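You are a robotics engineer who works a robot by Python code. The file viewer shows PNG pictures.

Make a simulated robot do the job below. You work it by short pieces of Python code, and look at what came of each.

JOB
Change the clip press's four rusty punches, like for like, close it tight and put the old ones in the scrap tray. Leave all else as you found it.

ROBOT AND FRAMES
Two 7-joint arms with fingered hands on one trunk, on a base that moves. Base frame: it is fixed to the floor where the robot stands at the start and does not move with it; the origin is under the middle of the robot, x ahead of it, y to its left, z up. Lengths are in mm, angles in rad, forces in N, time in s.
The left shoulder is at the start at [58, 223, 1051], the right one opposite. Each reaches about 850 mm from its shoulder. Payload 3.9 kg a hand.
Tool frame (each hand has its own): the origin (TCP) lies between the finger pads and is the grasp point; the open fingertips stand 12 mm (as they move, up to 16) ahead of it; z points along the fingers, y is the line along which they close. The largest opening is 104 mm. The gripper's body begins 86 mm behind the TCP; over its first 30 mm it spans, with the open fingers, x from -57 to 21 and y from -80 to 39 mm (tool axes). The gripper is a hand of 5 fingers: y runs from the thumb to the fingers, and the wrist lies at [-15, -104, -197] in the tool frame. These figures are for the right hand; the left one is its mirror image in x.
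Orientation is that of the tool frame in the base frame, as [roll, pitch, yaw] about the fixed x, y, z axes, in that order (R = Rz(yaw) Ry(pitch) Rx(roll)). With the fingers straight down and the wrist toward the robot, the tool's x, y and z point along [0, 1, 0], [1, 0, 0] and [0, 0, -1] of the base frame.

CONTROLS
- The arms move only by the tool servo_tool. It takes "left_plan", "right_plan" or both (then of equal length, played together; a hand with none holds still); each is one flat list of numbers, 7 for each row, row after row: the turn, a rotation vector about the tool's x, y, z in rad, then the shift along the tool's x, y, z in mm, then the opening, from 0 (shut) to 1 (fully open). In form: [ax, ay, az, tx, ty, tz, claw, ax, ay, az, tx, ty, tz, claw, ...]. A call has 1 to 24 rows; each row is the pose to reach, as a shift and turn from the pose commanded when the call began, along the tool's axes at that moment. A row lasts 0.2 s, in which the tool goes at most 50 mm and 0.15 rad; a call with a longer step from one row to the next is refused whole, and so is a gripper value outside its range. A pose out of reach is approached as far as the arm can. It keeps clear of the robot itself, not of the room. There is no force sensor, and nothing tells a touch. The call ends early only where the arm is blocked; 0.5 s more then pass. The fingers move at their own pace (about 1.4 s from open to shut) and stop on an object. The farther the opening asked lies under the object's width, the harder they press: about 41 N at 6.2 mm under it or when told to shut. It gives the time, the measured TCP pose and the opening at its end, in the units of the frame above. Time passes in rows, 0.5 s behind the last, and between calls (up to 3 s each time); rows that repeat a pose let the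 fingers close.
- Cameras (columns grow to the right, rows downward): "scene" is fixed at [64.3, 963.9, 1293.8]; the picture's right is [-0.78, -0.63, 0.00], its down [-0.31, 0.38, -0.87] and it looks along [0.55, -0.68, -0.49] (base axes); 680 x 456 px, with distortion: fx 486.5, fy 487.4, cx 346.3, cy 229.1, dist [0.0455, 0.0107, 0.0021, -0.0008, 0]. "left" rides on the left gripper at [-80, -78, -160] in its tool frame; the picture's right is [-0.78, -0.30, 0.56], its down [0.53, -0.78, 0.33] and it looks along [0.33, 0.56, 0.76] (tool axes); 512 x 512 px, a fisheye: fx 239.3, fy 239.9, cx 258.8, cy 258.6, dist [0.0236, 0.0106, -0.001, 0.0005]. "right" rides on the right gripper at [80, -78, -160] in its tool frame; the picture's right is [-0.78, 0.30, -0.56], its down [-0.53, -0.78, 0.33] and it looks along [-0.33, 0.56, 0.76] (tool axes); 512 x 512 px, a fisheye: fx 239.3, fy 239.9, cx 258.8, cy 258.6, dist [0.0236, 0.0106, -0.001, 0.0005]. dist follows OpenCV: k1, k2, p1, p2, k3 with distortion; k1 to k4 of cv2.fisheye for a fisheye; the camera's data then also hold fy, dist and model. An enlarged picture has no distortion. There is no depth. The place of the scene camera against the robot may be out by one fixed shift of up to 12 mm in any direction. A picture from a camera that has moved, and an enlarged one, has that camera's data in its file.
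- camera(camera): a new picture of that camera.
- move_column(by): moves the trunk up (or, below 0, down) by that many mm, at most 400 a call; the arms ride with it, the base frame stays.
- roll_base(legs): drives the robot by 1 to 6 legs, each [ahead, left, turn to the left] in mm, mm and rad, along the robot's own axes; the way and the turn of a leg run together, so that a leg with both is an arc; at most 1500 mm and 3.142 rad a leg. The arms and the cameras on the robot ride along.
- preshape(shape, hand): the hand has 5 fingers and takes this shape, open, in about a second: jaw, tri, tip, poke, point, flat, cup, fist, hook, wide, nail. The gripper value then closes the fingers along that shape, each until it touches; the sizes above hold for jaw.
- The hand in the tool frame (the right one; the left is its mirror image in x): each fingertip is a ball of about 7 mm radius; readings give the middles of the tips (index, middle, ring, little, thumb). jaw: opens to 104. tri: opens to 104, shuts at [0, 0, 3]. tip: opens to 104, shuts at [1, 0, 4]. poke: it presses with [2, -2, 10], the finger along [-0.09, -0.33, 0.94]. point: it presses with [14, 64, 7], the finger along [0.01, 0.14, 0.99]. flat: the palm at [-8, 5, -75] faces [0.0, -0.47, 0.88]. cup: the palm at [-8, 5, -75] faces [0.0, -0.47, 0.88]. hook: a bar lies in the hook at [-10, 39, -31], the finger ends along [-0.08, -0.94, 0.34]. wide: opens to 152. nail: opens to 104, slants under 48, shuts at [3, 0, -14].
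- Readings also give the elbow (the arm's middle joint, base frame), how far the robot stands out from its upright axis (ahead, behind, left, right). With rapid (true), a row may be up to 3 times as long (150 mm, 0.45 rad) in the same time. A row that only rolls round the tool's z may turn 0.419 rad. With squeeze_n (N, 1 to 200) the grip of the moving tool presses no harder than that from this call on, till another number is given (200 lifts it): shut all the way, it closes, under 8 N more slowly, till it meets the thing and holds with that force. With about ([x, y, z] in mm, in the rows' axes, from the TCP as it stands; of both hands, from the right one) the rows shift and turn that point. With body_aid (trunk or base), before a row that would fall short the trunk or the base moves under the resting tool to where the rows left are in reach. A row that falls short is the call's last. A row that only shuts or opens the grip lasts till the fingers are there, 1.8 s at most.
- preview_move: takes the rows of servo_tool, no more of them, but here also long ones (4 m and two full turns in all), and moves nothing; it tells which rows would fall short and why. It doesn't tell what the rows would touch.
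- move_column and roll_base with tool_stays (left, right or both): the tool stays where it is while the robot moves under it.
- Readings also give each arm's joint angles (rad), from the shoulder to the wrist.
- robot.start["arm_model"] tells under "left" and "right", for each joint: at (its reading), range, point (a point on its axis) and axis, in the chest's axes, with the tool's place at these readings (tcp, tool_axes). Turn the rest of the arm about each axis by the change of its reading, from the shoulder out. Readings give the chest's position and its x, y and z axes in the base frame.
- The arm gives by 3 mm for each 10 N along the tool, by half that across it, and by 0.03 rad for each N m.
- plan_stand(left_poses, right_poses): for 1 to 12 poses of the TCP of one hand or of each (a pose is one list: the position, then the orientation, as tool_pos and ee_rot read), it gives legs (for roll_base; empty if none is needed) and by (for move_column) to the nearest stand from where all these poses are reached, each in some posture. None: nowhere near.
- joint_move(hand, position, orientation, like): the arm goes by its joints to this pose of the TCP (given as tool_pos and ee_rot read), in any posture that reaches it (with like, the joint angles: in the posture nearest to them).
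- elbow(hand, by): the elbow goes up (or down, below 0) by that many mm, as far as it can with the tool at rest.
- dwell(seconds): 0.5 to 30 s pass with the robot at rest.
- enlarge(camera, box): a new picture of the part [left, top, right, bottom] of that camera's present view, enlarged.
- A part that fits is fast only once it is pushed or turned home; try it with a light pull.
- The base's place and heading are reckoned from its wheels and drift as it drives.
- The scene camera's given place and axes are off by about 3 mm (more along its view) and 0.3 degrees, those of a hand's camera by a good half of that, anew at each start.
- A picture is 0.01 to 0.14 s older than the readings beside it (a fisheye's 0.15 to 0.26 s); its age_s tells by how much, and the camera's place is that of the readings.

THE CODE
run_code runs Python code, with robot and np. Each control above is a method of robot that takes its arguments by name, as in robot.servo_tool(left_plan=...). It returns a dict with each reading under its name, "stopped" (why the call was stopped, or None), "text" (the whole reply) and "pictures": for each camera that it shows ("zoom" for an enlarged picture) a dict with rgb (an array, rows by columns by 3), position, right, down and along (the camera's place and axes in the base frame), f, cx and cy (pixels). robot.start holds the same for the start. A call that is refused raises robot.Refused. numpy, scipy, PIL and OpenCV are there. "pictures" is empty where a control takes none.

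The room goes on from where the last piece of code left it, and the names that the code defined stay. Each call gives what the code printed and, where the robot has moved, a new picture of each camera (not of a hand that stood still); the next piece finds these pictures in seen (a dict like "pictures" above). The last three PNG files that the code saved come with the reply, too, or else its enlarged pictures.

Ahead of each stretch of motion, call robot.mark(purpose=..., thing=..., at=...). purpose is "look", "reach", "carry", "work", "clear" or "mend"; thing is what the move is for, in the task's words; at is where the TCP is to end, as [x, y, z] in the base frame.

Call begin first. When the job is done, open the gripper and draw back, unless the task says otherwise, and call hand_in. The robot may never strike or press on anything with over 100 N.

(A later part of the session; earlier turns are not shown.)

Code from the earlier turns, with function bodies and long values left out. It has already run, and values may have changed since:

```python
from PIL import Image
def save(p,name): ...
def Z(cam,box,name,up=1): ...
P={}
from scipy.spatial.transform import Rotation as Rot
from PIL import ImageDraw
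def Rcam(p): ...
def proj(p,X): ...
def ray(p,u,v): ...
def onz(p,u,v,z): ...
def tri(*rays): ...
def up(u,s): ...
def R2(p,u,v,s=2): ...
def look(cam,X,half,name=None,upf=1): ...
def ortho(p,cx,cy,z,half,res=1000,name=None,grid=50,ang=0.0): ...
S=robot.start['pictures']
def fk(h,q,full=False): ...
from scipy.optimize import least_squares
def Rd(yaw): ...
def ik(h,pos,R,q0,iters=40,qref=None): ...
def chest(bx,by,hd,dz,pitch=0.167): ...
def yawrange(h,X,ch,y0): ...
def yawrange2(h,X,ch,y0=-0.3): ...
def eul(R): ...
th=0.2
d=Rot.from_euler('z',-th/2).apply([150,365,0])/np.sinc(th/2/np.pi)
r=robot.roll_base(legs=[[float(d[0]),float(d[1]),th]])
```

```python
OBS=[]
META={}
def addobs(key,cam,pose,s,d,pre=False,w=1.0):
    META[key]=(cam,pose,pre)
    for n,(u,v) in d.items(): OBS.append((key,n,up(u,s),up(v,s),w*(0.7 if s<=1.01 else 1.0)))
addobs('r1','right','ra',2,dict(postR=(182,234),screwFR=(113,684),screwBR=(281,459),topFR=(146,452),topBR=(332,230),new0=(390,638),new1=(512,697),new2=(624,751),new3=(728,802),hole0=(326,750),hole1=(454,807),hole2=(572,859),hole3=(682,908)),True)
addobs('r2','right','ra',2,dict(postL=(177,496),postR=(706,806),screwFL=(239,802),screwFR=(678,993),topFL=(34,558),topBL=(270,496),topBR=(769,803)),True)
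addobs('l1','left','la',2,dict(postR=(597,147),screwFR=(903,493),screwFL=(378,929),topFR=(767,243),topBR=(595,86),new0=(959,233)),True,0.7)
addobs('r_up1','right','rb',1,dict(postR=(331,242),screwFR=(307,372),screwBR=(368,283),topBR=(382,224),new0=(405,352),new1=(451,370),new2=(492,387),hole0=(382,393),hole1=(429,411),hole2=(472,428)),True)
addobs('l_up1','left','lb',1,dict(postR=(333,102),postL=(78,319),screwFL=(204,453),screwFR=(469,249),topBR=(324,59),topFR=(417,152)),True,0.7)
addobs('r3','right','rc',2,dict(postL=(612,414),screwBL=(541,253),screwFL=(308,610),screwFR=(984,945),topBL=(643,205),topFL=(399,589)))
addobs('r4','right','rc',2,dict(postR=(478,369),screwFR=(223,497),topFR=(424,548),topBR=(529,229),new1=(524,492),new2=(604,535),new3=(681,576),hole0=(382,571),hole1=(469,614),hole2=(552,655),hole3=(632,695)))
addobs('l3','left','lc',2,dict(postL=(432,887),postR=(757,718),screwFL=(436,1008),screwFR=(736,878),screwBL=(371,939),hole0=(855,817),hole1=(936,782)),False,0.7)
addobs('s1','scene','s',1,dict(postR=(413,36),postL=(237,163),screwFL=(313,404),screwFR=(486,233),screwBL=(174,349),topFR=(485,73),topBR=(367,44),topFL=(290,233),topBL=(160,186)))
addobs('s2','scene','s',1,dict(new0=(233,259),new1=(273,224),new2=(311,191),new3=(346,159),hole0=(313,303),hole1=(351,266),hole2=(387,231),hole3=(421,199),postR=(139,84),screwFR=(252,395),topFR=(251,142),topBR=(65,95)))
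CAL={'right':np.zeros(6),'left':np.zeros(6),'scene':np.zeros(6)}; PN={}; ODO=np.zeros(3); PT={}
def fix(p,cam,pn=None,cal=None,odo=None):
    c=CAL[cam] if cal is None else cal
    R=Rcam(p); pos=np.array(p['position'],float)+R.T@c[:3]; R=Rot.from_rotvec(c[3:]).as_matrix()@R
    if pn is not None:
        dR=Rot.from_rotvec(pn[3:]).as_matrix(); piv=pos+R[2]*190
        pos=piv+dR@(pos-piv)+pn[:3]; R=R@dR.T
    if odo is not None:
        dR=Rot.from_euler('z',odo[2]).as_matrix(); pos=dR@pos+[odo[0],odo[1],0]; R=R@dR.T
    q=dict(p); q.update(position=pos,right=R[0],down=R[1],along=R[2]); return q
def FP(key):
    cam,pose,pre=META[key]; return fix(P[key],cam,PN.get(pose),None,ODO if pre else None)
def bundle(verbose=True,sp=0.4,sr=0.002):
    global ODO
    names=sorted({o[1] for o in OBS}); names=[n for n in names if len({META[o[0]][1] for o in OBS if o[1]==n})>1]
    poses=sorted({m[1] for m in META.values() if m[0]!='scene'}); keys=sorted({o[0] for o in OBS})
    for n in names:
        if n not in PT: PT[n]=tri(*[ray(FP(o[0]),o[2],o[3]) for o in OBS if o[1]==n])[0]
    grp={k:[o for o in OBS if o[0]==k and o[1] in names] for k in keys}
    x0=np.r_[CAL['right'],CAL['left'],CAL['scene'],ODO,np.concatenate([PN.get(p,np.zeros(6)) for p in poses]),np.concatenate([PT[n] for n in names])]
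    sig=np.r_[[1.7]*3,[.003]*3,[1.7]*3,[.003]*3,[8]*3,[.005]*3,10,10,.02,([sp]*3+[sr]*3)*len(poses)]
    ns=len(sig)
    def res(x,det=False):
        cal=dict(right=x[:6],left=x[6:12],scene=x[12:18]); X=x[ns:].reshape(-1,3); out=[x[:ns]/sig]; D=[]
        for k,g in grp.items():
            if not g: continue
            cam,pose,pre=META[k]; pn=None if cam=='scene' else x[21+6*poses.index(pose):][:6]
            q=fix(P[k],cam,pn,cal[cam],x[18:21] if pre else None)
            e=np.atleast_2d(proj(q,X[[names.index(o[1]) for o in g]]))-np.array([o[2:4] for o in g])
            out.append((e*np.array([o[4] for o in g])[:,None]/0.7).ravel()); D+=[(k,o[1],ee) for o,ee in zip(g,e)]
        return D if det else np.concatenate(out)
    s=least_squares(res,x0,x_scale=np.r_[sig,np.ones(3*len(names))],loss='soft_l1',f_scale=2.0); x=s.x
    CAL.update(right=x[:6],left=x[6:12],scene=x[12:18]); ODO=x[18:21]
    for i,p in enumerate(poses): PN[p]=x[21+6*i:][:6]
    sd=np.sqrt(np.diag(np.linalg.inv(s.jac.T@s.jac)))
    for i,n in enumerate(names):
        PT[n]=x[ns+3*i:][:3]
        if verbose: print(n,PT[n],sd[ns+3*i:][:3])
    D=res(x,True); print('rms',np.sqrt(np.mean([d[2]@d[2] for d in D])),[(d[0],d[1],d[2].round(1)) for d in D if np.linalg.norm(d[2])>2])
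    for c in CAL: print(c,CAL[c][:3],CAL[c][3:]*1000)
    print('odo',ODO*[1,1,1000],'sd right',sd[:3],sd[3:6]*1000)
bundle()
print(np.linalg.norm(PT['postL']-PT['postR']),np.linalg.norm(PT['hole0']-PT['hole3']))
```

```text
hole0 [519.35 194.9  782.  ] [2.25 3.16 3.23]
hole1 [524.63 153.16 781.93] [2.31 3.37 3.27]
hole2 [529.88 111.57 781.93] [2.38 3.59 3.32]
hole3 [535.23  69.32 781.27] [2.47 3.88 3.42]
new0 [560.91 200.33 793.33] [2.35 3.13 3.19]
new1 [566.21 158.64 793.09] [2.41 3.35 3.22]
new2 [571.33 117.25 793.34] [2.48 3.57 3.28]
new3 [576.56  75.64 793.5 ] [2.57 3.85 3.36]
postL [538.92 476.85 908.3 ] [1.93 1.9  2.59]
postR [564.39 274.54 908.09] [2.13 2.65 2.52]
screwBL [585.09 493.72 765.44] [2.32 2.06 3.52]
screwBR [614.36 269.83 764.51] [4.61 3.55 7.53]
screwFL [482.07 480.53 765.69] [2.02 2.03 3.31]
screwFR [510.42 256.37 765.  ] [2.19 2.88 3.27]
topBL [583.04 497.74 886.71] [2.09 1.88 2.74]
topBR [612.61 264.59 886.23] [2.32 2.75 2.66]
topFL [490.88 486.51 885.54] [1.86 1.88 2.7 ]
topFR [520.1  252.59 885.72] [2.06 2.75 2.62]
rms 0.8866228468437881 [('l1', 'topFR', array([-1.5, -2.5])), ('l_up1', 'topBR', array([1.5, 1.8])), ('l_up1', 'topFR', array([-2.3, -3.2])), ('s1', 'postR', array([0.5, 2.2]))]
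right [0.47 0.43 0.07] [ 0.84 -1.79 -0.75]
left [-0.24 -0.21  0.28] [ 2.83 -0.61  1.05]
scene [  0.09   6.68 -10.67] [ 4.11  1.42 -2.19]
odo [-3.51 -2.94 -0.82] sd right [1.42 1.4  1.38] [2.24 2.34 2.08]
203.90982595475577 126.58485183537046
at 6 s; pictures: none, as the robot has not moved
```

```python
from scipy.spatial.transform import Slerp
ST={'r':r}
def meas(r=None,h='right'):
    r=r or ST['r']; return np.array(r[h+'_tool_pos'],float),Rot.from_euler('xyz',r[h+'_ee_rot']).as_matrix()
CMD={'p':meas()[0],'R':meas()[1],'c':1.0}
def sync():
    CMD['p'],CMD['R']=meas()
def yawof(R): return np.arctan2(R[1,1],R[0,1])
def rel(rows):
    out=[]
    for p,R,c in rows:
        out+=list(Rot.from_matrix(CMD['R'].T@R).as_rotvec())+list(CMD['R'].T@(np.array(p)-CMD['p']))+[float(np.clip(c,0,1))]
    return [float(x) for x in out]
def seg(a,b,step=45,rot=0.14,n=None,ease=False):
    (p0,R0,c0),(p1,R1,c1)=a,b; p0=np.array(p0,float);p1=np.array(p1,float)
    rv=Rot.from_matrix(R0.T@R1).as_rotvec()
    n=n or max(1,int(np.ceil(max(np.linalg.norm(p1-p0)/step,np.linalg.norm(rv)/rot)-1e-6)))
    return [(p0+(p1-p0)*t,R0@Rot.from_rotvec(rv*t).as_matrix(),c0+(c1-c0)*t) for t in np.arange(1,n+1)/n]
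def cur(): return (CMD['p'].copy(),CMD['R'].copy(),CMD['c'])
def status(r=None):
    r=r or ST['r']; p,R=meas(r); e=Rot.from_matrix(R@CMD['R'].T).as_rotvec()
    print('t %.1f'%r['time_s'],'pos',p,'yaw %.3f'%yawof(R),'err',p-CMD['p'],'rot err(mrad)',(e*1000).round(),'w',r['right_gripper_width'],'stopped',r['stopped'])
def play(rows,quiet=False,**kw):
    for i in range(0,len(rows),24):
        part=rows[i:i+24]
        r=robot.servo_tool(right_plan=rel(part),**kw); ST['r']=r
        CMD['p'],CMD['R'],CMD['c']=np.array(part[-1][0],float),part[-1][1],part[-1][2]
        if not quiet or r['stopped']: status()
        if r['stopped']:
            print(r['text']); sync(); raise RuntimeError('stopped')
    return r
def preview(rows):
    return robot.preview_move(right_plan=rel(rows))['text']
nL=np.array([539,477,900.])
a=(nL+[0,0,60],Rd(-1.0),.55)
for yy in (-1.8,-2.2,-2.6):
    print(yy,preview([a,(nL+[0,0,40],Rd(yy),.55),(nL,Rd(yy),.55)]+[(nL,Rd(y),.55) for y in np.arange(yy+.4,1.9,.4)]))
```

```text
-1.8 every row is in reach
right fingertips at the last pose, as now bent (base frame): [[520.0, 530.0, 898.0], [537.0, 535.0, 897.0], [553.0, 538.0, 901.0], [568.0, 540.0, 920.0], [553.0, 417.0, 899.0]]
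-2.2 every row is in reach
right fingertips at the last pose, as now bent (base frame): [[520.0, 530.0, 898.0], [537.0, 535.0, 897.0], [553.0, 538.0, 901.0], [568.0, 540.0, 920.0], [553.0, 417.0, 899.0]]
-2.6 every row is in reach
right fingertips at the last pose, as now bent (base frame): [[520.0, 530.0, 898.0], [537.0, 535.0, 897.0], [553.0, 538.0, 901.0], [568.0, 540.0, 920.0], [553.0, 417.0, 899.0]]
at 6 s; pictures: scene
```

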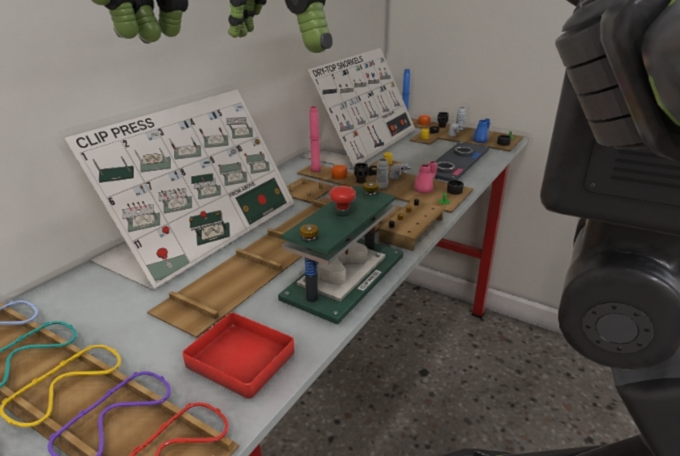

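```python
robot.mark(purpose='reach',thing='left thumb nut',at=[539,477,901])
r=robot.preshape(shape='tri',hand='right'); ST['r']=r; print(r['right_fingertips'],r['right_gripper_width']); sync()
r=play(seg(cur(),(np.array([539,480,1030.]),Rd(-0.8),0.55)))
print(r['text'])
P['r5']=look('right',[538,474,850],100,'a.png',2)
P['r6']=look('right',[565,250,850],130,'b.png',2)
```

```text
[[7.4, 57.4, 2.9], [-10.0, 59.1, 4.4], [-24.4, -8.1, -51.6], [-37.6, -8.9, -56.7], [0.0, -60.5, 1.9]] 101.6
t 9.7 pos [ 540.4  477.7 1033. ] yaw -0.801 err [ 1.4 -2.3  3. ] rot err(mrad) [-3. -1. -1.] w 55.9 stopped None
time_s: 9.7
left_tool_pos: [314.6, 766.8, 1250.4]
left_ee_rot: [3.139, 0.005, 1.779]
left_gripper_width: 103.6
left_shape: jaw
left_fingertips: [[-6.1, 57.7, 3.1], [11.2, 59.4, 4.0], [28.0, 60.0, 0.2], [42.8, 56.6, -19.2], [-0.4, -59.3, 1.5]]
left_joint angles: [1.009, 1.967, -0.201, 2.304, 1.965, -1.45, 0.602]
left_elbow: [-38.3, 864.0, 1314.5]
right_tool_pos: [540.4, 477.7, 1033.0]
right_ee_rot: [3.139, 0.001, 0.77]
right_gripper_width: 55.9
right_shape: tri
right_fingertips: [[8.2, 35.2, 4.0], [-8.9, 34.9, 4.2], [-25.0, -7.0, -55.2], [-36.3, -8.0, -61.2], [0.4, -35.2, 2.2]]
right_joint angles: [1.761, -0.044, -1.758, 1.606, -1.719, 1.934, -0.546]
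right_elbow: [510.0, 248.1, 1285.6]
right joints allow a turn about the tool's z of: [4.189, -2.094]
trunk travel left (down, up): [-345.0, 46.0]
robot x, y, heading: [145.9, 364.5, 0.21]
stands out: [455.0, 338.0, 609.0, 277.0]
chest position: [119.7, 359.5, 1231.7]
chest axes: [[0.9785, 0.206, -0.0087], [-0.2061, 0.9785, -0.0023], [0.008, 0.004, 1.0]]
at 10 s; pictures: scene, right, a.png, b.png
```

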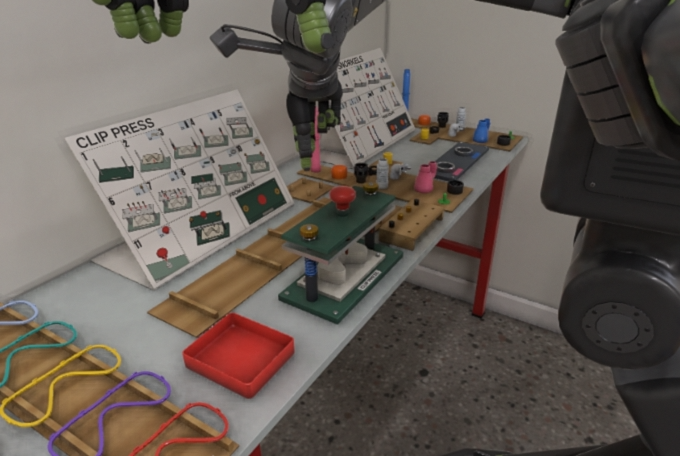

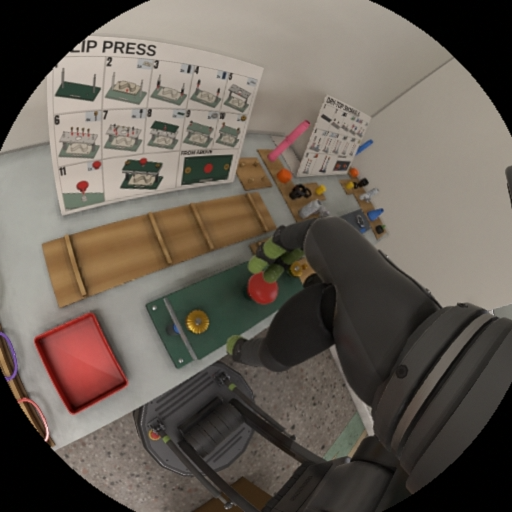

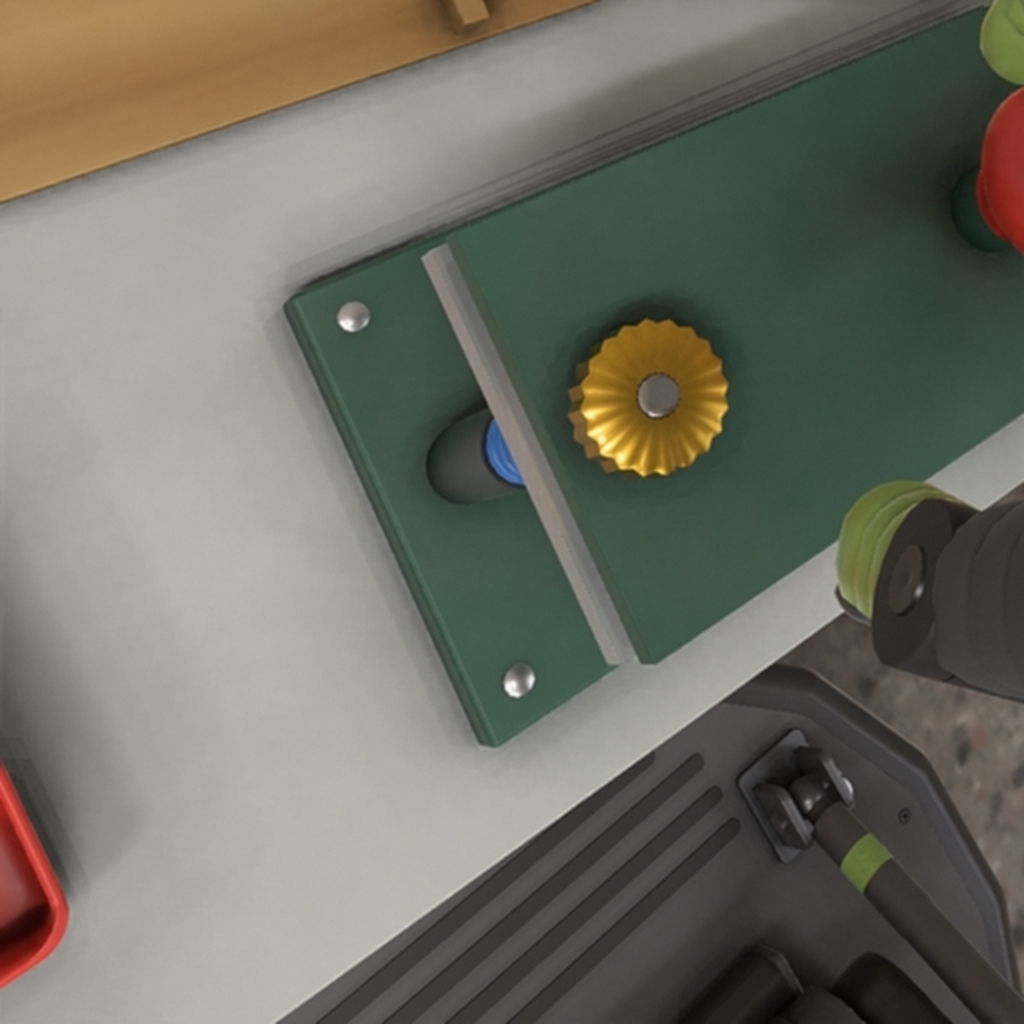

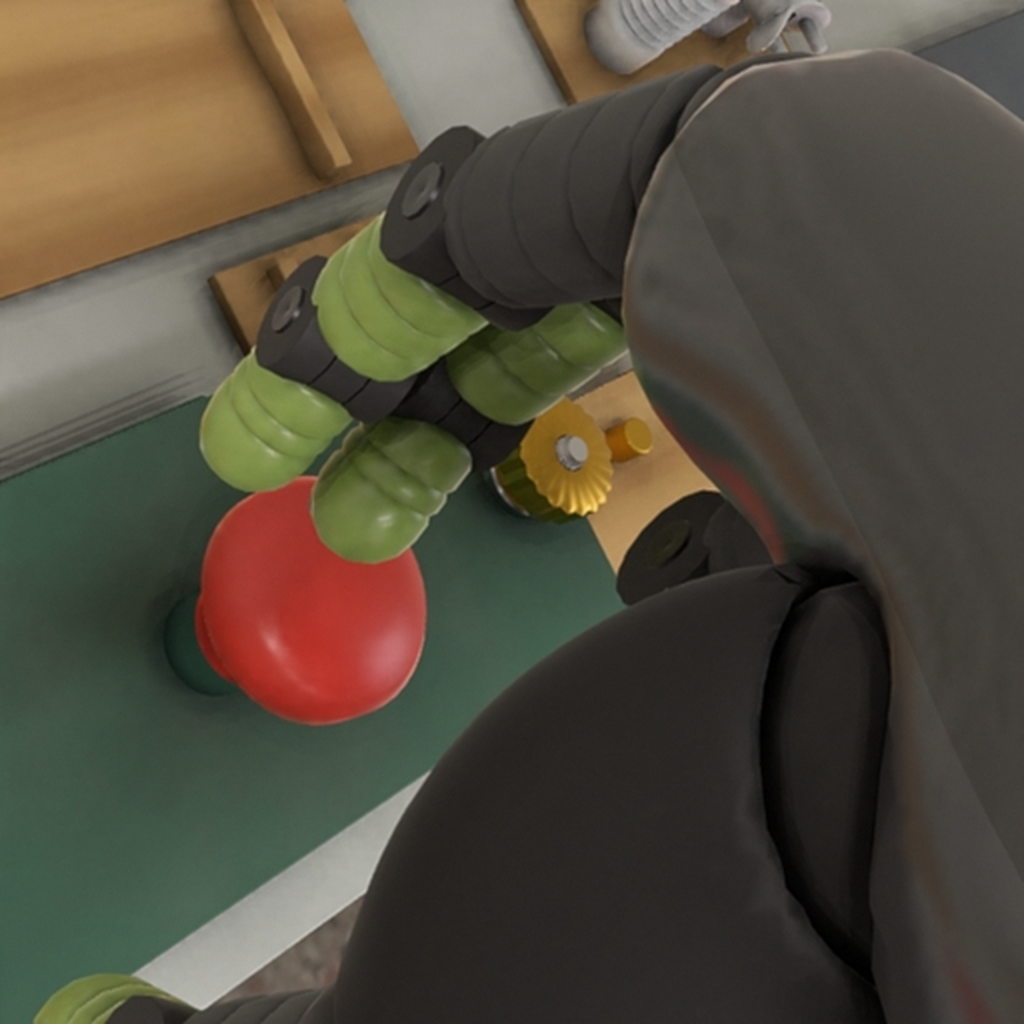

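```python
c=robot.camera(camera='right'); print(c.keys(),c['text'])
p0,R0=meas(robot.start); MR=Rcam(S['right'])@R0; MP=R0.T@(S['right']['position']-p0); print(MR.round(4),MP)
def tcp_from(p):
    R=Rcam(p).T@MR; return np.array(p['position'])-R@np.array([80,-78,-160.]),R
print(tcp_from(P['r5'])[0],tcp_from(seen['right'])[0],meas()[0])
addobs('r5','right','rd',2,dict(postL=(659,397),screwBL=(353,317),screwFL=(519,680),topFL=(655,662),topBL=(454,233)))
addobs('r6','right','rd',2,dict(postR=(575,451),new2=(639,436)))
bundle()
print(np.linalg.norm(PT['postL']-PT['postR']),np.linalg.norm(PT['hole0']-PT['hole3']))
META['sn']=('scene','s',False); q=FP('sn')
def onaxis(q,u,v,A,s=1,rad=0):
    # height where the pixel's ray passes a vertical axis at A (rad: towards the camera)
    o,d=ray(q,up(u,s),up(v,s)); h=d[:2]/np.linalg.norm(d[:2]); t=((np.array(A[:2])-o[:2])@h-rad)/np.linalg.norm(d[:2]); X=o+t*d
    return round(X[2],1),round(float(np.cross(h,X[:2]-A[:2])),1)
A=PT['postL']
print('post',onaxis(q,524,223,A,1.6),'nut L/R',onaxis(q,406,256,A,1.6),onaxis(q,644,248,A,1.6),'nut front top/bot',onaxis(q,526,307,A,1.6,15),onaxis(q,526,364,A,1.6,15))
print('washer',onaxis(q,443,355,A,1.6),onaxis(q,616,350,A,1.6),onaxis(q,530,389,A,1.6,10.5),onaxis(q,530,413,A,1.6,11))
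```

```text
dict_keys(['stopped', 'text', 'taken', 'pictures']) taken
[[-0.78  0.3  -0.56]
 [-0.53 -0.78  0.33]
 [-0.33  0.56  0.76]] [  80.67  -78.5  -159.92]
[ 540.94  477.4  1033.29] [ 540.94  477.4  1033.29] [ 540.4  477.7 1033. ]
hole0 [521.16 195.78 782.66] [1.24 1.76 2.63]
hole1 [526.46 154.12 782.63] [1.31 1.92 2.67]
hole2 [531.72 112.61 782.69] [1.39 2.08 2.72]
hole3 [537.07  70.48 782.09] [1.47 2.29 2.8 ]
new0 [562.67 201.22 793.97] [1.28 1.75 2.62]
new1 [567.98 159.63 793.76] [1.32 1.9  2.66]
new2 [573.   118.35 794.31] [1.37 2.07 2.67]
new3 [578.34  76.83 794.29] [1.48 2.27 2.78]
postL [540.56 477.62 908.46] [0.83 0.89 2.15]
postR [566.22 275.3  908.49] [1.03 1.44 2.13]
screwBL [586.69 494.38 765.77] [1.05 1.   2.89]
screwBR [616.04 270.76 764.98] [4.1  2.57 7.29]
screwFL [483.7  481.16 766.16] [0.99 0.97 2.63]
screwFR [512.19 257.15 765.61] [1.16 1.56 2.63]
topBL [584.85 498.61 886.85] [0.89 0.88 2.27]
topBR [614.36 265.44 886.67] [1.15 1.49 2.27]
topFL [492.58 486.74 886.29] [0.85 0.88 2.22]
topFR [521.96 253.33 886.17] [1.08 1.51 2.22]
rms 0.9129935656350051 [('l1', 'topFR', array([-1.6, -2.7])), ('l_up1', 'topBR', array([1.6, 1.9])), ('l_up1', 'topFR', array([-2.3, -3.3])), ('s1', 'postR', array([0.5, 2.2])), ('s1', 'topFL', array([ 1.1, -1.9]))]
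right [ 1.19 -1.12  1.23] [ 1.06 -0.83 -0.49]
left [-0.46 -0.88  0.78] [2.19 0.01 1.71]
scene [ -1.19   6.41 -10.01] [ 3.72  2.   -1.28]
odo [-2.9  -2.53 -0.17] sd right [1.1  0.89 1.22] [2.02 1.8  1.97]
203.9413807388528 126.31186584689212
post (np.float64(910.1), 0.2) nut L/R (np.float64(906.2), 15.2) (np.float64(905.8), -14.9) nut front top/bot (np.float64(906.4), 0.4) (np.float64(898.2), 0.7)
washer (np.float64(891.4), 11.2) (np.float64(891.0), -10.8) (np.float64(891.9), 0.4) (np.float64(888.6), 0.5)
at 10 s; pictures: none, as the robot has not moved
```

```python
def tcp_from(p):
    R=Rcam(p).T@MR; return np.array(p['position'])-R@MP,R
sync()
r=play(seg(cur(),(np.array([540.5,477.6,940.]),Rd(-1.8),0.45)))
print(r['right_fingertips'],r['right_joint angles'],r['chest position'],r['right_elbow'])
P['r7']=look('right',[538,474,860],90,'a.png',2)
P['sx']=look('scene',[540,477,920],70,'b.png',1.6)
```

```text
t 11.8 pos [542.3 477.2 938.8] yaw -1.802 err [ 1.8 -0.4 -1.2] rot err(mrad) [ 1.  4. -2.] w 45.9 stopped None
[[8.8, 29.9, 3.7], [-9.6, 29.7, 3.2], [-24.4, -7.0, -55.5], [-36.3, -8.0, -61.2], [0.0, -31.5, 2.5]] [1.487, -0.171, -1.768, 1.077, -1.48, 2.005, 0.131] [119.9, 359.7, 1231.7] [500.5, 291.1, 1197.6]
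at 12 s; pictures: scene, right, a.png, b.png
```

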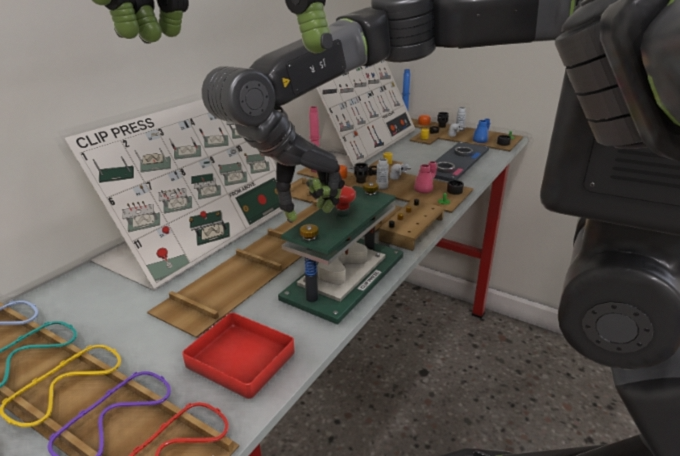

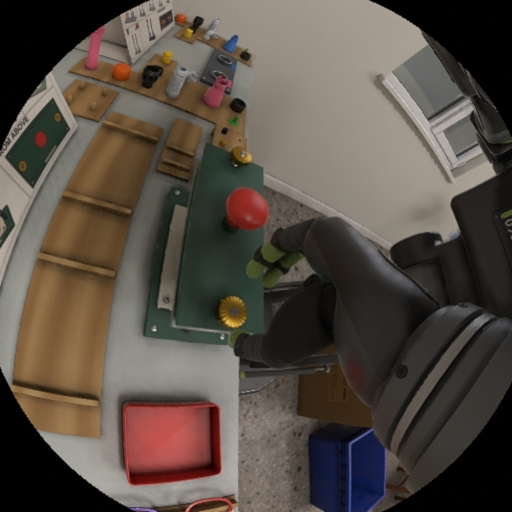

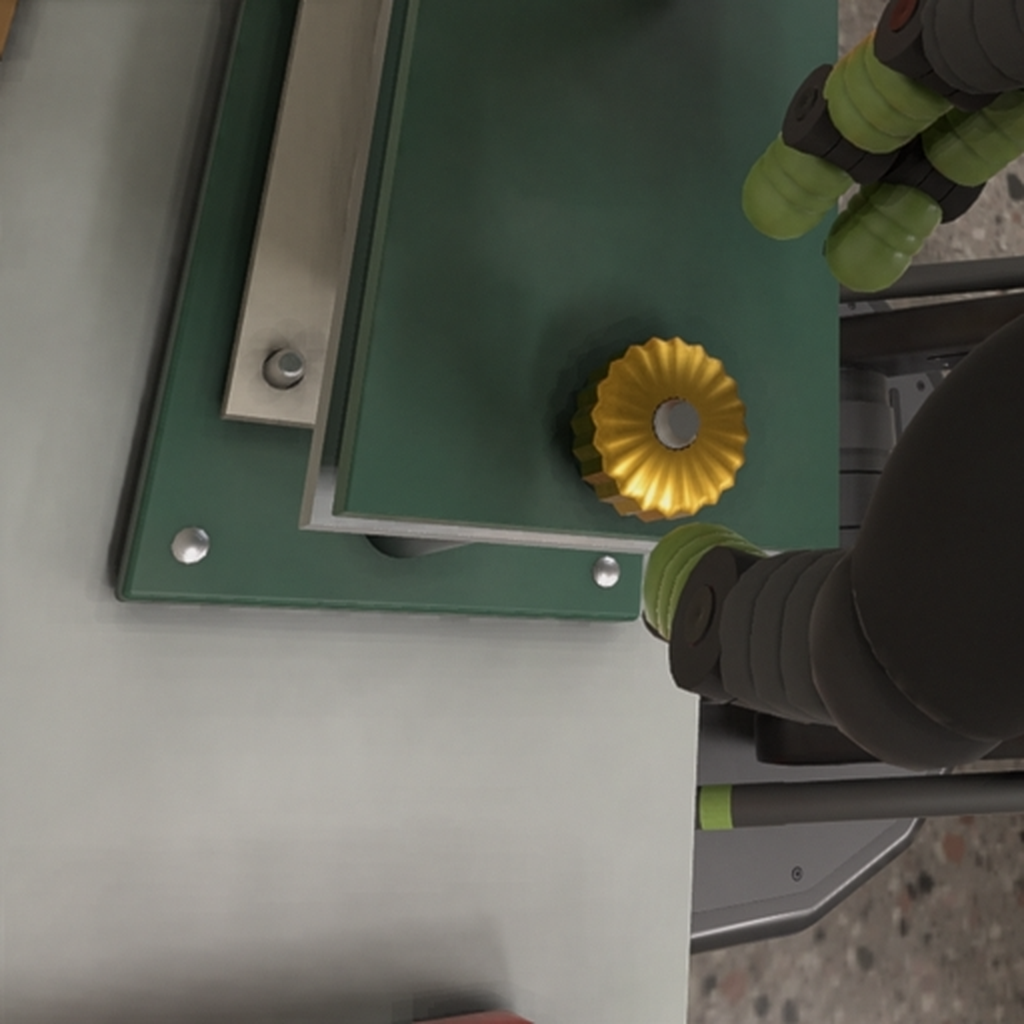

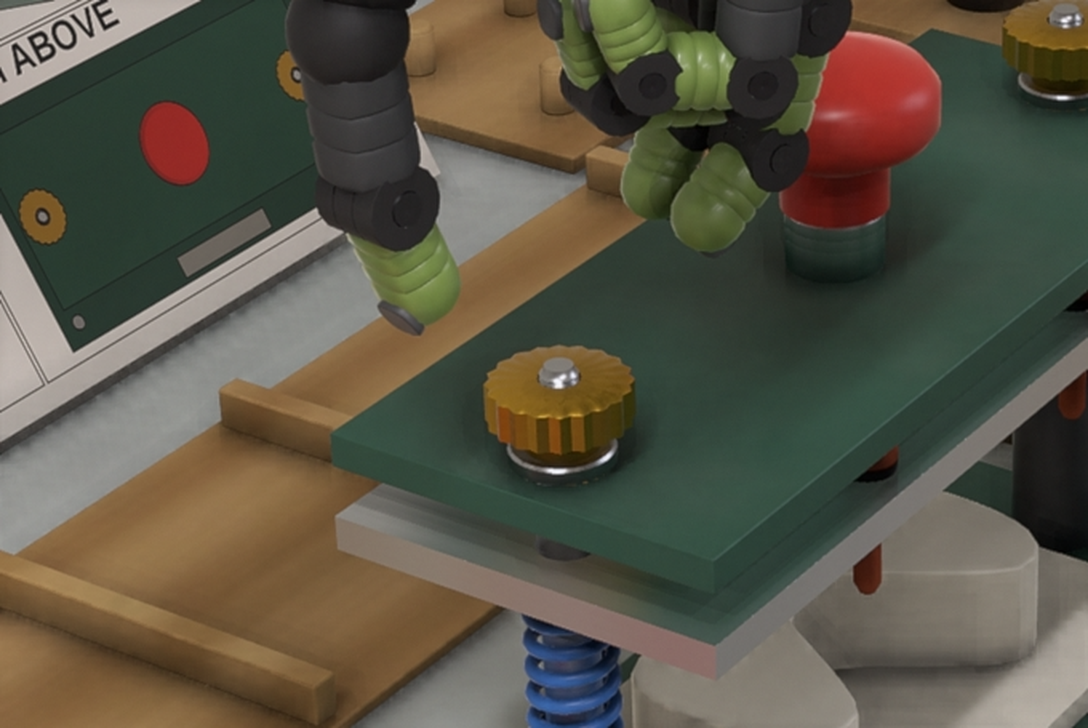

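```python
addobs('r7','right','re',2,dict(postL=(682,421),screwBL=(190,545),screwFL=(606,571),topFL=(839,549),topBL=(346,513)))
P['r8']=look('right',[570,230,850],130,'a.png',2)
bundle()
META['sx']=('scene','s',False)
def tips(r=None):
    r=r or ST['r']; p,R=meas(r); return p+np.array(r['right_fingertips'])@R.T
def draw(q,name,pts=(),circles=(),s=2,balls=()):
    I=Image.fromarray(q['rgb']); I=I.resize((int(I.width*s),int(I.height*s)),Image.LANCZOS); d=ImageDraw.Draw(I)
    f=lambda X:(np.atleast_2d(proj(q,X))+0.5)*s-0.5
    for X in pts:
        u,v=f(X)[0]; d.line([u-5,v,u+5,v],fill=(0,255,255)); d.line([u,v-5,u,v+5],fill=(0,255,255))
    T=np.linspace(0,2*np.pi,50)
    for X,rad in circles:
        d.line([tuple(x) for x in f(np.array(X)+rad*np.stack([np.cos(T),np.sin(T),0*T],1))],fill=(255,0,255))
    for X,rad in balls:
        n=np.array(X)-q['position'];n/=np.linalg.norm(n);a=np.cross(n,[0,0,1.]);a/=np.linalg.norm(a);b=np.cross(n,a)
        d.line([tuple(x) for x in f(np.array(X)+rad*(np.outer(np.cos(T),a)+np.outer(np.sin(T),b)))],fill=(255,255,0))
    I.save(name)
draw(FP('sx'),'b.png',[PT['postL']],[],1.6,[(t,7) for t in tips()[[0,1,4]]])
draw(FP('r7'),'c.png',[PT['postL']],[(PT['postL']-[0,0,3.5],15)],2,[(t,7) for t in tips()[[0,1,4]]])
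```

```text
hole0 [520.75 198.44 785.42] [0.98 1.16 2.34]
hole1 [526.03 156.99 785.34] [1.05 1.3  2.4 ]
hole2 [531.28 115.71 785.34] [1.14 1.45 2.46]
hole3 [536.61  73.84 784.72] [1.22 1.66 2.56]
new0 [562.03 203.85 796.68] [0.99 1.15 2.34]
new1 [567.33 162.48 796.43] [1.04 1.3  2.39]
new2 [572.33 121.41 796.94] [1.09 1.45 2.41]
new3 [577.65  80.15 796.87] [1.21 1.65 2.53]
postL [539.97 478.55 910.89] [0.51 0.47 1.85]
postR [565.52 277.42 910.6 ] [0.74 0.9  1.9 ]
screwBL [585.9  495.28 768.68] [0.6  0.58 2.52]
screwBR [615.05 273.06 768.11] [3.98 2.27 7.08]
screwFL [483.46 482.23 769.26] [0.69 0.56 2.24]
screwFR [511.82 259.5  768.54] [0.88 0.98 2.32]
topBL [583.92 499.78 889.43] [0.51 0.48 1.97]
topBR [613.4  267.64 888.96] [0.82 0.95 2.03]
topFL [492.13 487.74 889.15] [0.58 0.48 1.89]
topFR [521.48 255.54 888.41] [0.83 0.96 1.99]
rms 0.9385248404474409 [('l1', 'topFR', array([-1.5, -2.9])), ('l_up1', 'topBR', array([1.6, 2.1])), ('l_up1', 'topFR', array([-2.2, -3.2])), ('s1', 'postR', array([0.5, 2.3])), ('s1', 'topFL', array([ 1.2, -2.4]))]
right [ 1.11 -0.69  0.79] [ 0.6  -0.35 -1.12]
left [-0.23 -1.34  1.  ] [1.84 0.5  1.47]
scene [-1.2   4.29 -7.83] [ 4.53  2.6  -1.65]
odo [-1.99 -0.31  0.23] sd right [0.99 0.7  1.13] [1.79 1.61 1.91]
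at 12 s; pictures: a.png, b.png, c.png
```

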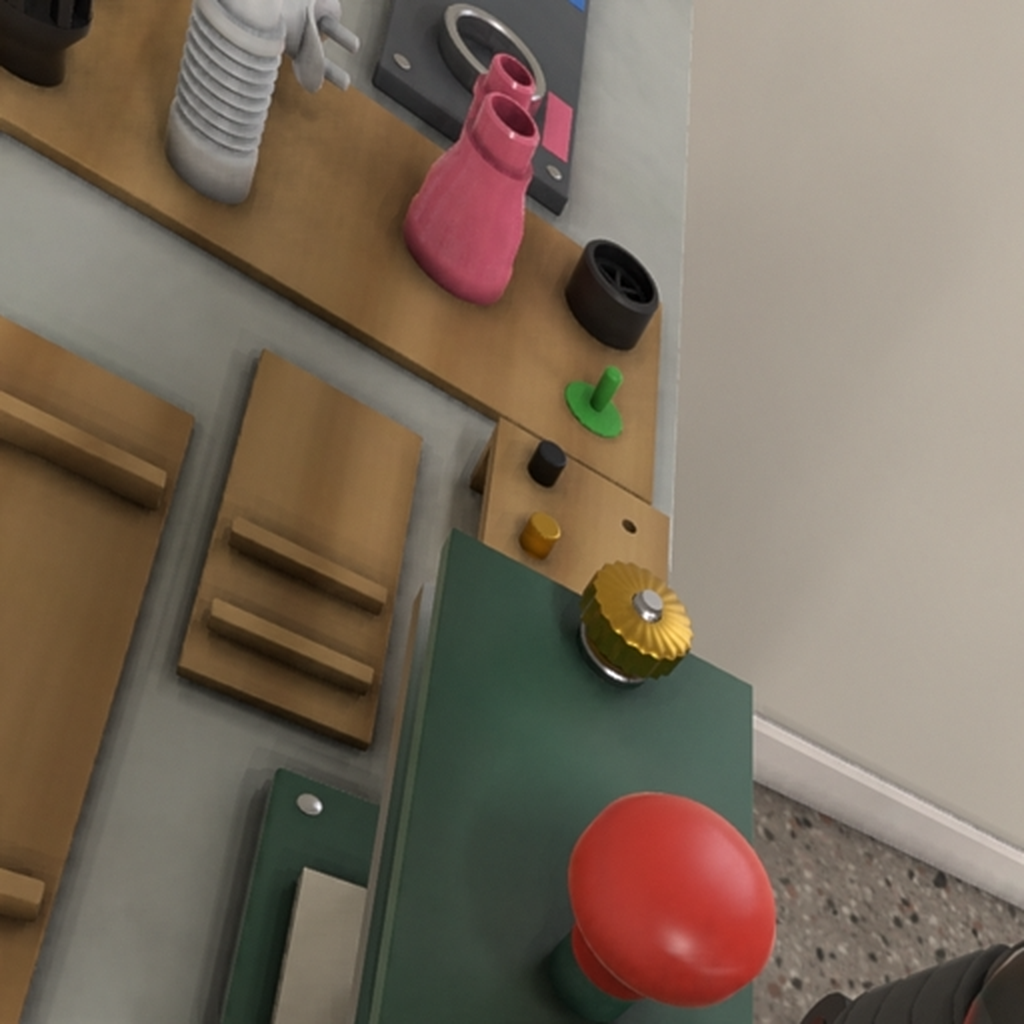

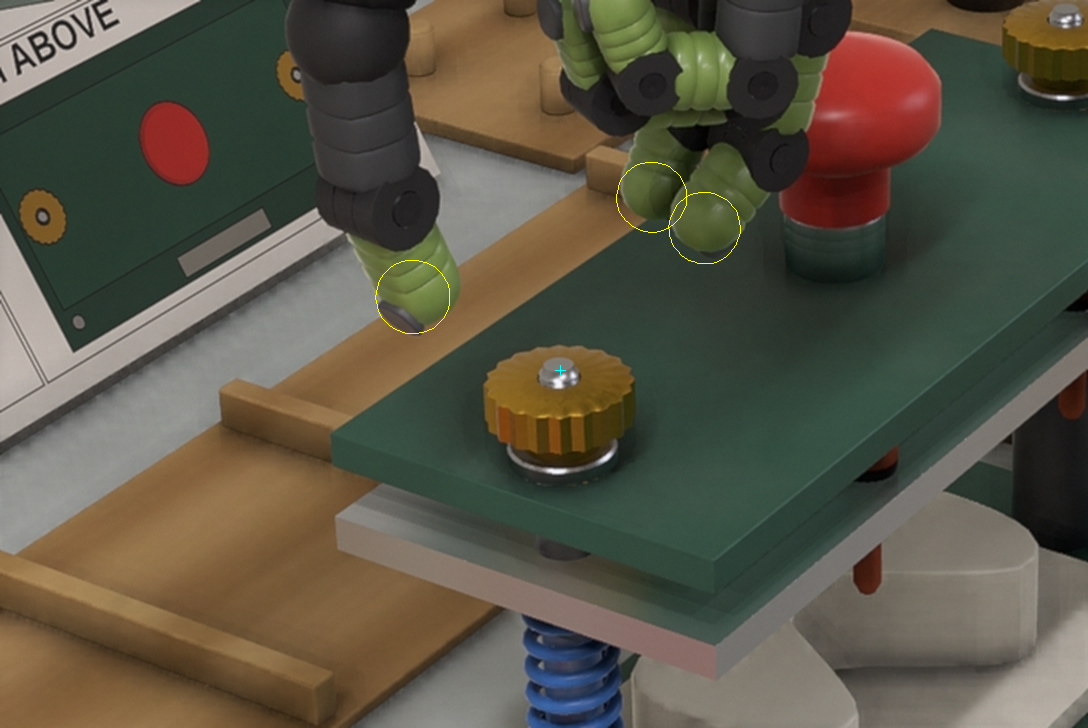

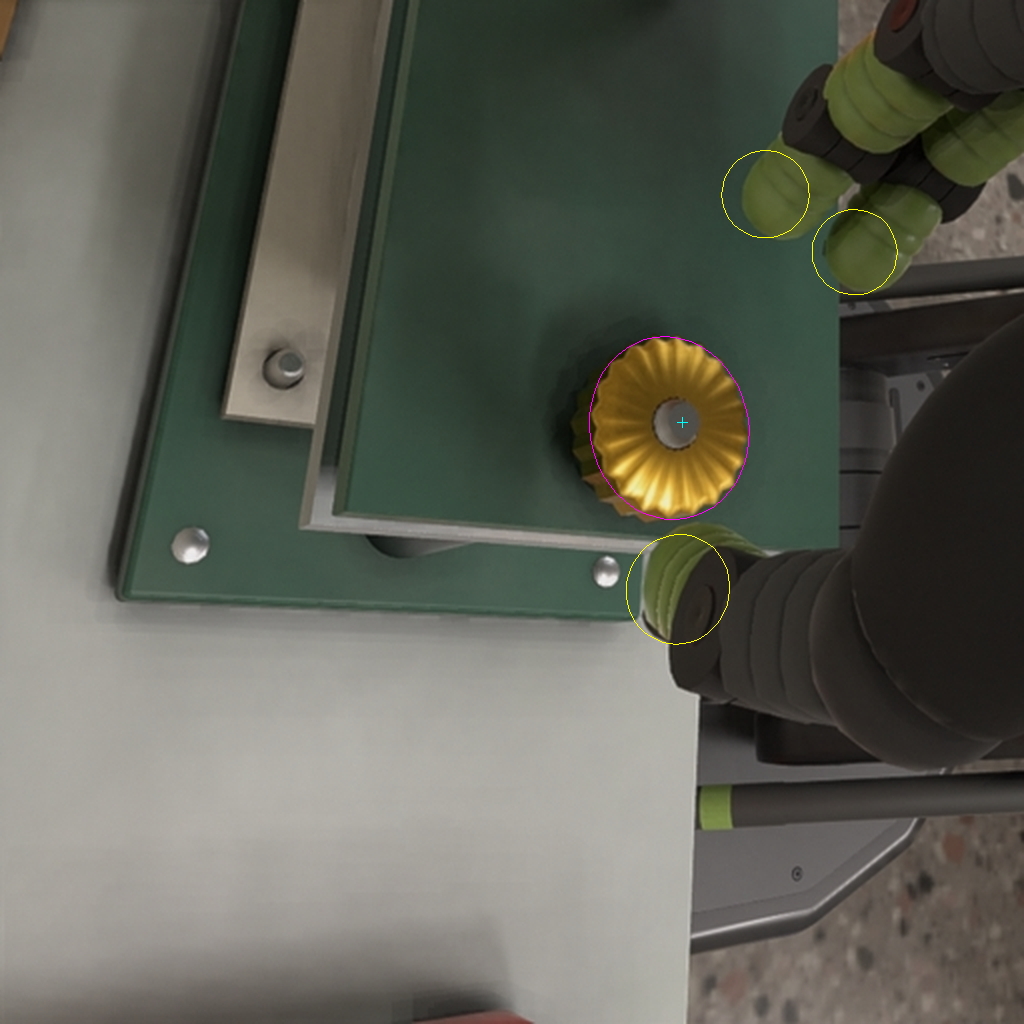

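```python
addobs('r8','right','re',2,dict(postR=(650,602),screwBR=(310,804),new2=(543,527),new3=(550,453),hole3=(629,526),topBR=(455,531),topFR=(752,686)))
bundle(False); print(PT['postL'],PT['postR'])
sync()
g=np.array([PT['postL'][0],PT['postL'][1],908.5])
rows=seg(cur(),(g,Rd(-1.8),0.42),step=16)
rows+=[(g,Rd(-1.8),0.42),(g,Rd(-1.8),0.0)]
r=play(rows); print(r['right_fingertips'])
P['sx']=look('scene',[540,477,910],45,'a.png',1.6)
```

```text
rms 0.9381499726513581 [('l1', 'topFR', array([-1.5, -3.2])), ('l_up1', 'topBR', array([1.7, 2.3])), ('l_up1', 'topFR', array([-2.2, -3.4])), ('s1', 'postR', array([0.4, 2.4])), ('s1', 'topFL', array([ 1.1, -2.3])), ('s1', 'topBL', array([-2. ,  0.2]))]
right [ 1.07 -0.71  0.74] [ 0.9  -0.25 -1.07]
left [-0.21 -1.31  1.03] [2.06 0.32 1.36]
scene [-0.9   4.33 -8.69] [ 4.76  2.79 -1.39]
odo [-2.   -0.39  0.36] sd right [0.96 0.66 1.1 ] [1.73 1.55 1.86]
[539.88 478.55 910.62] [565.44 277.39 910.35]
t 14.0 pos [538.  478.3 912.7] yaw -1.801 err [-1.88 -0.25  4.2 ] rot err(mrad) [-3. -7. -1.] w 22.2 stopped None
[[8.0, 14.7, 3.0], [-8.6, 14.7, 3.1], [-25.5, -6.9, -57.4], [-35.8, -7.8, -63.5], [0.1, -12.6, 0.3]]
at 14 s; pictures: scene, right, a.png
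```

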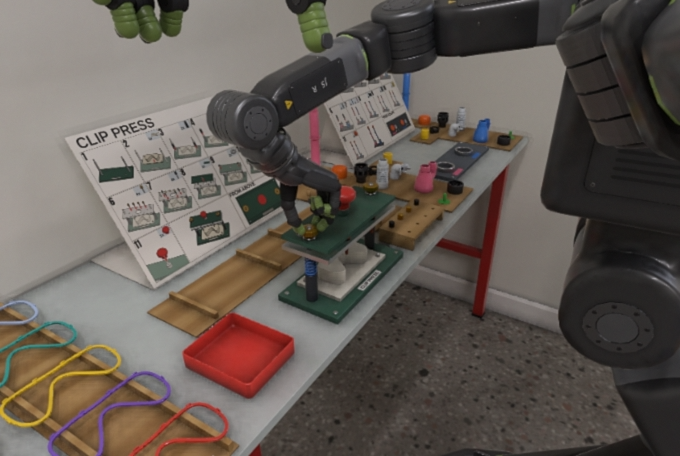

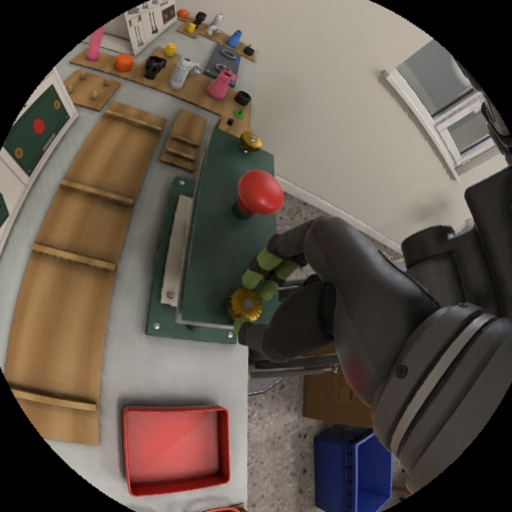

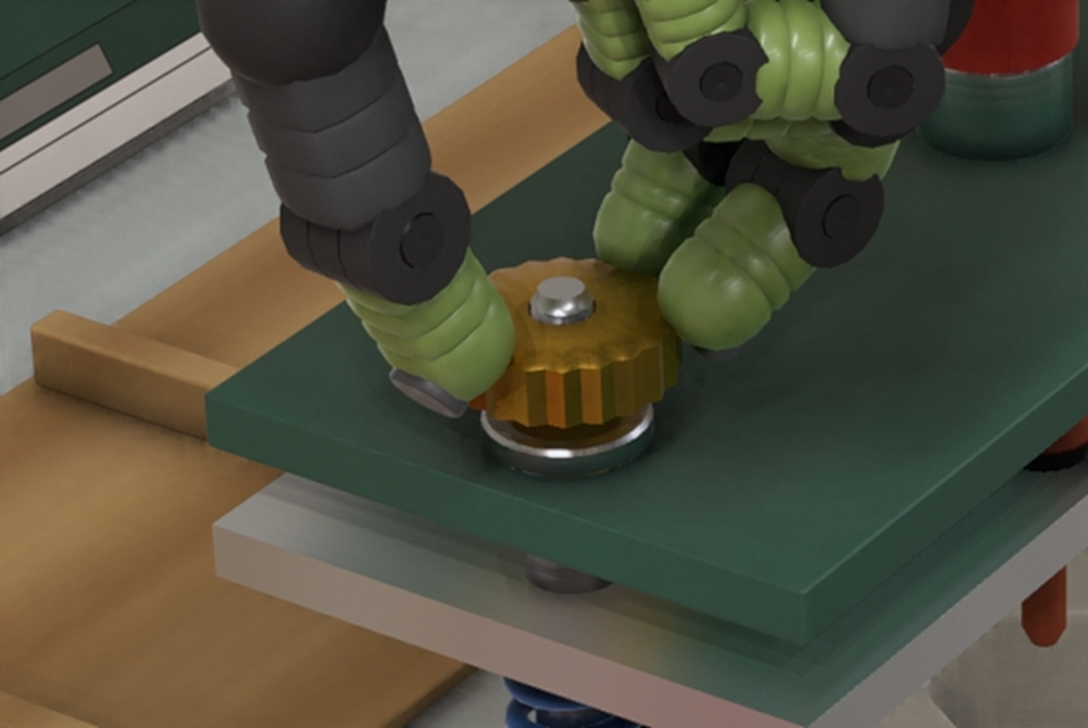

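```python
P['r9']=look('right',[538,474,880],60)
draw(FP('sx'),'b.png',[PT['postL']],[],1.6,[(t,7) for t in tips()[[0,1,4]]])
q=fix(P['r9'],'right')
draw(q,'c.png',[PT['postL']],[(PT['postL']-[0,0,3.5],15)],2,[(t,7) for t in tips()[[0,1,4]]])
print(tips(),tcp_from(P['r9'])[0],ST['r']['right_joint angles'])
```

```text
[[542.46 462.15 909.79]
 [526.3  465.94 909.55]
 [514.32 491.03 969.88]
 [504.45 494.27 975.9 ]
 [540.97 490.54 912.38]] [537.44 478.7  913.2 ] [1.442, -0.192, -1.803, 1.047, -1.513, 1.967, 0.129]
at 14 s; pictures: b.png, c.png
```

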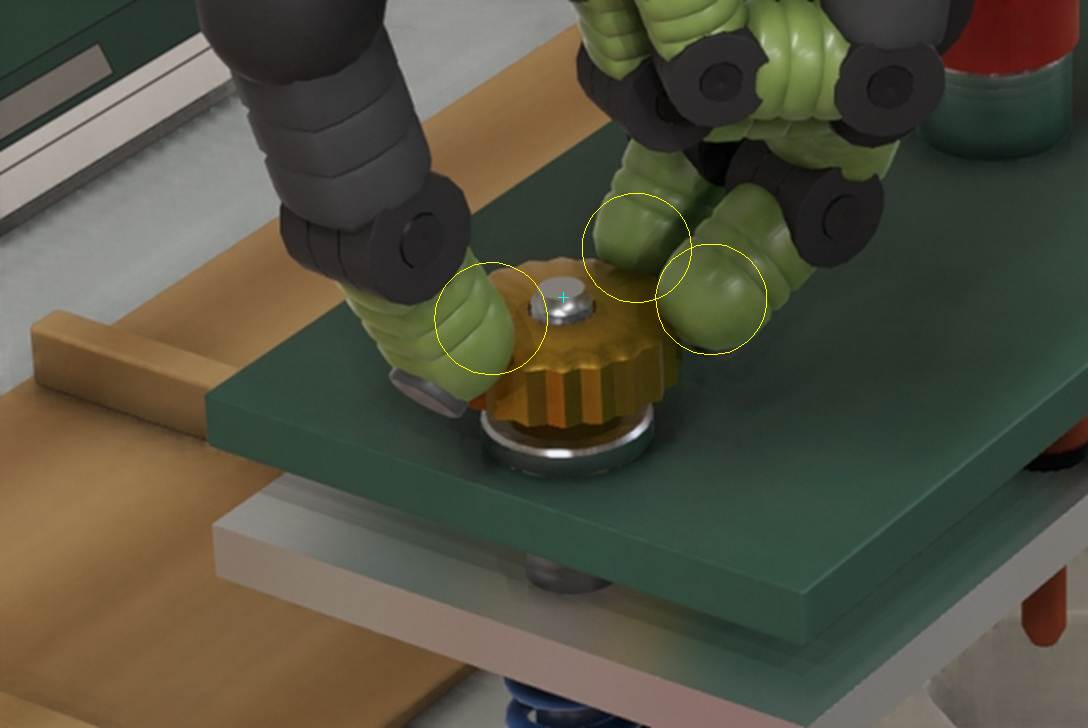

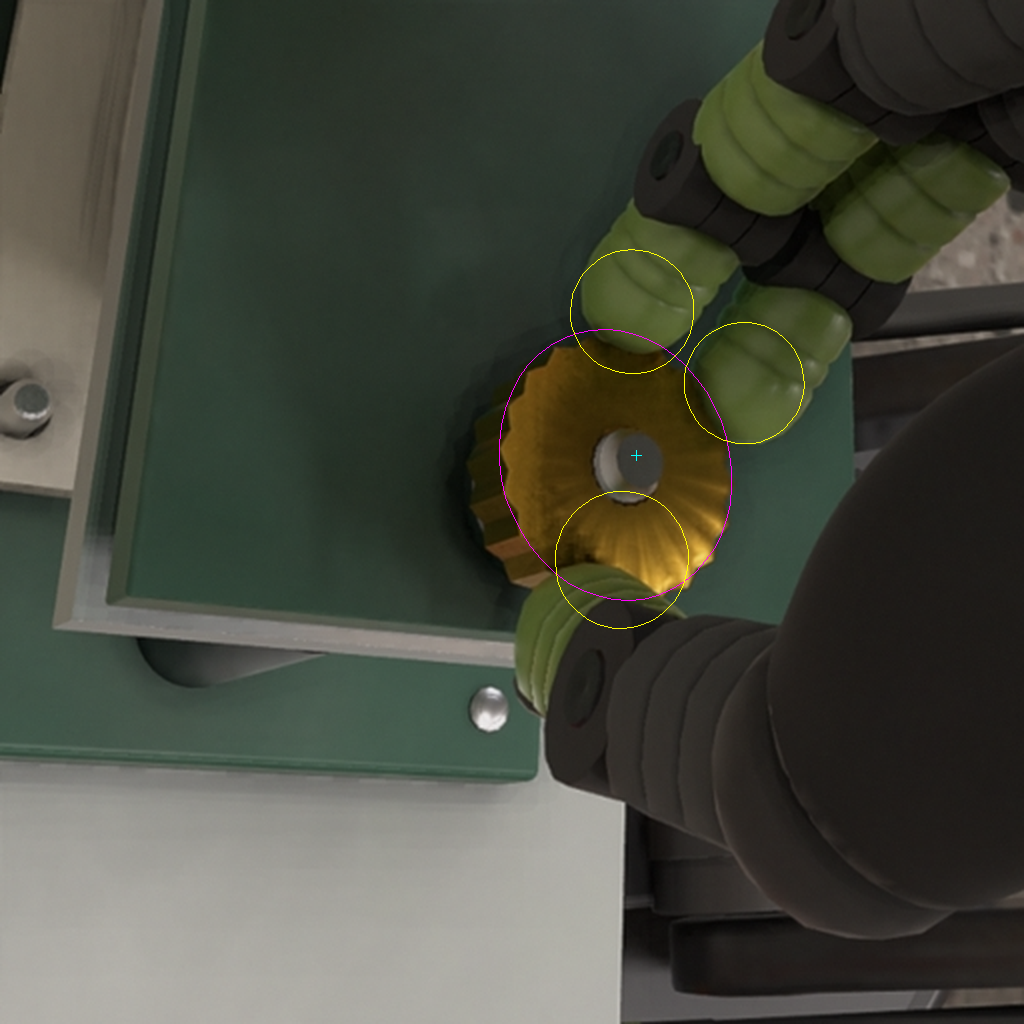

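```python
robot.mark(purpose='mend',thing='left thumb nut',at=[540,478.5,903.5])
g=np.array([540.0,478.5,903.5])
r=play([(CMD['p'],CMD['R'],0.42),(g,Rd(-1.8),0.42)]); print(r['right_fingertips'],r['right_joint angles'])
P['r9']=look('right',[538,474,880],60); P['sx']=look('scene',[540,477,910],45)
draw(FP('sx'),'b.png',[PT['postL']],[],1.6,[(t,7) for t in tips()[[0,1,4]]])
draw(fix(P['r9'],'right'),'c.png',[PT['postL']],[(PT['postL']-[0,0,3.5],15)],2,[(t,7) for t in tips()[[0,1,4]]])
```

```text
t 15.5 pos [538.8 478.7 903.7] yaw -1.798 err [-1.2  0.2  0.2] rot err(mrad) [ 1. -5.  2.] w 44.2 stopped None
[[8.8, 29.2, 4.6], [-9.1, 28.6, 4.5], [-24.5, -7.1, -54.5], [-35.6, -8.3, -61.6], [0.2, -30.0, 2.9]] [1.41, -0.195, -1.789, 1.026, -1.552, 1.967, 0.117]
at 15 s; pictures: scene, right, b.png, c.png
```

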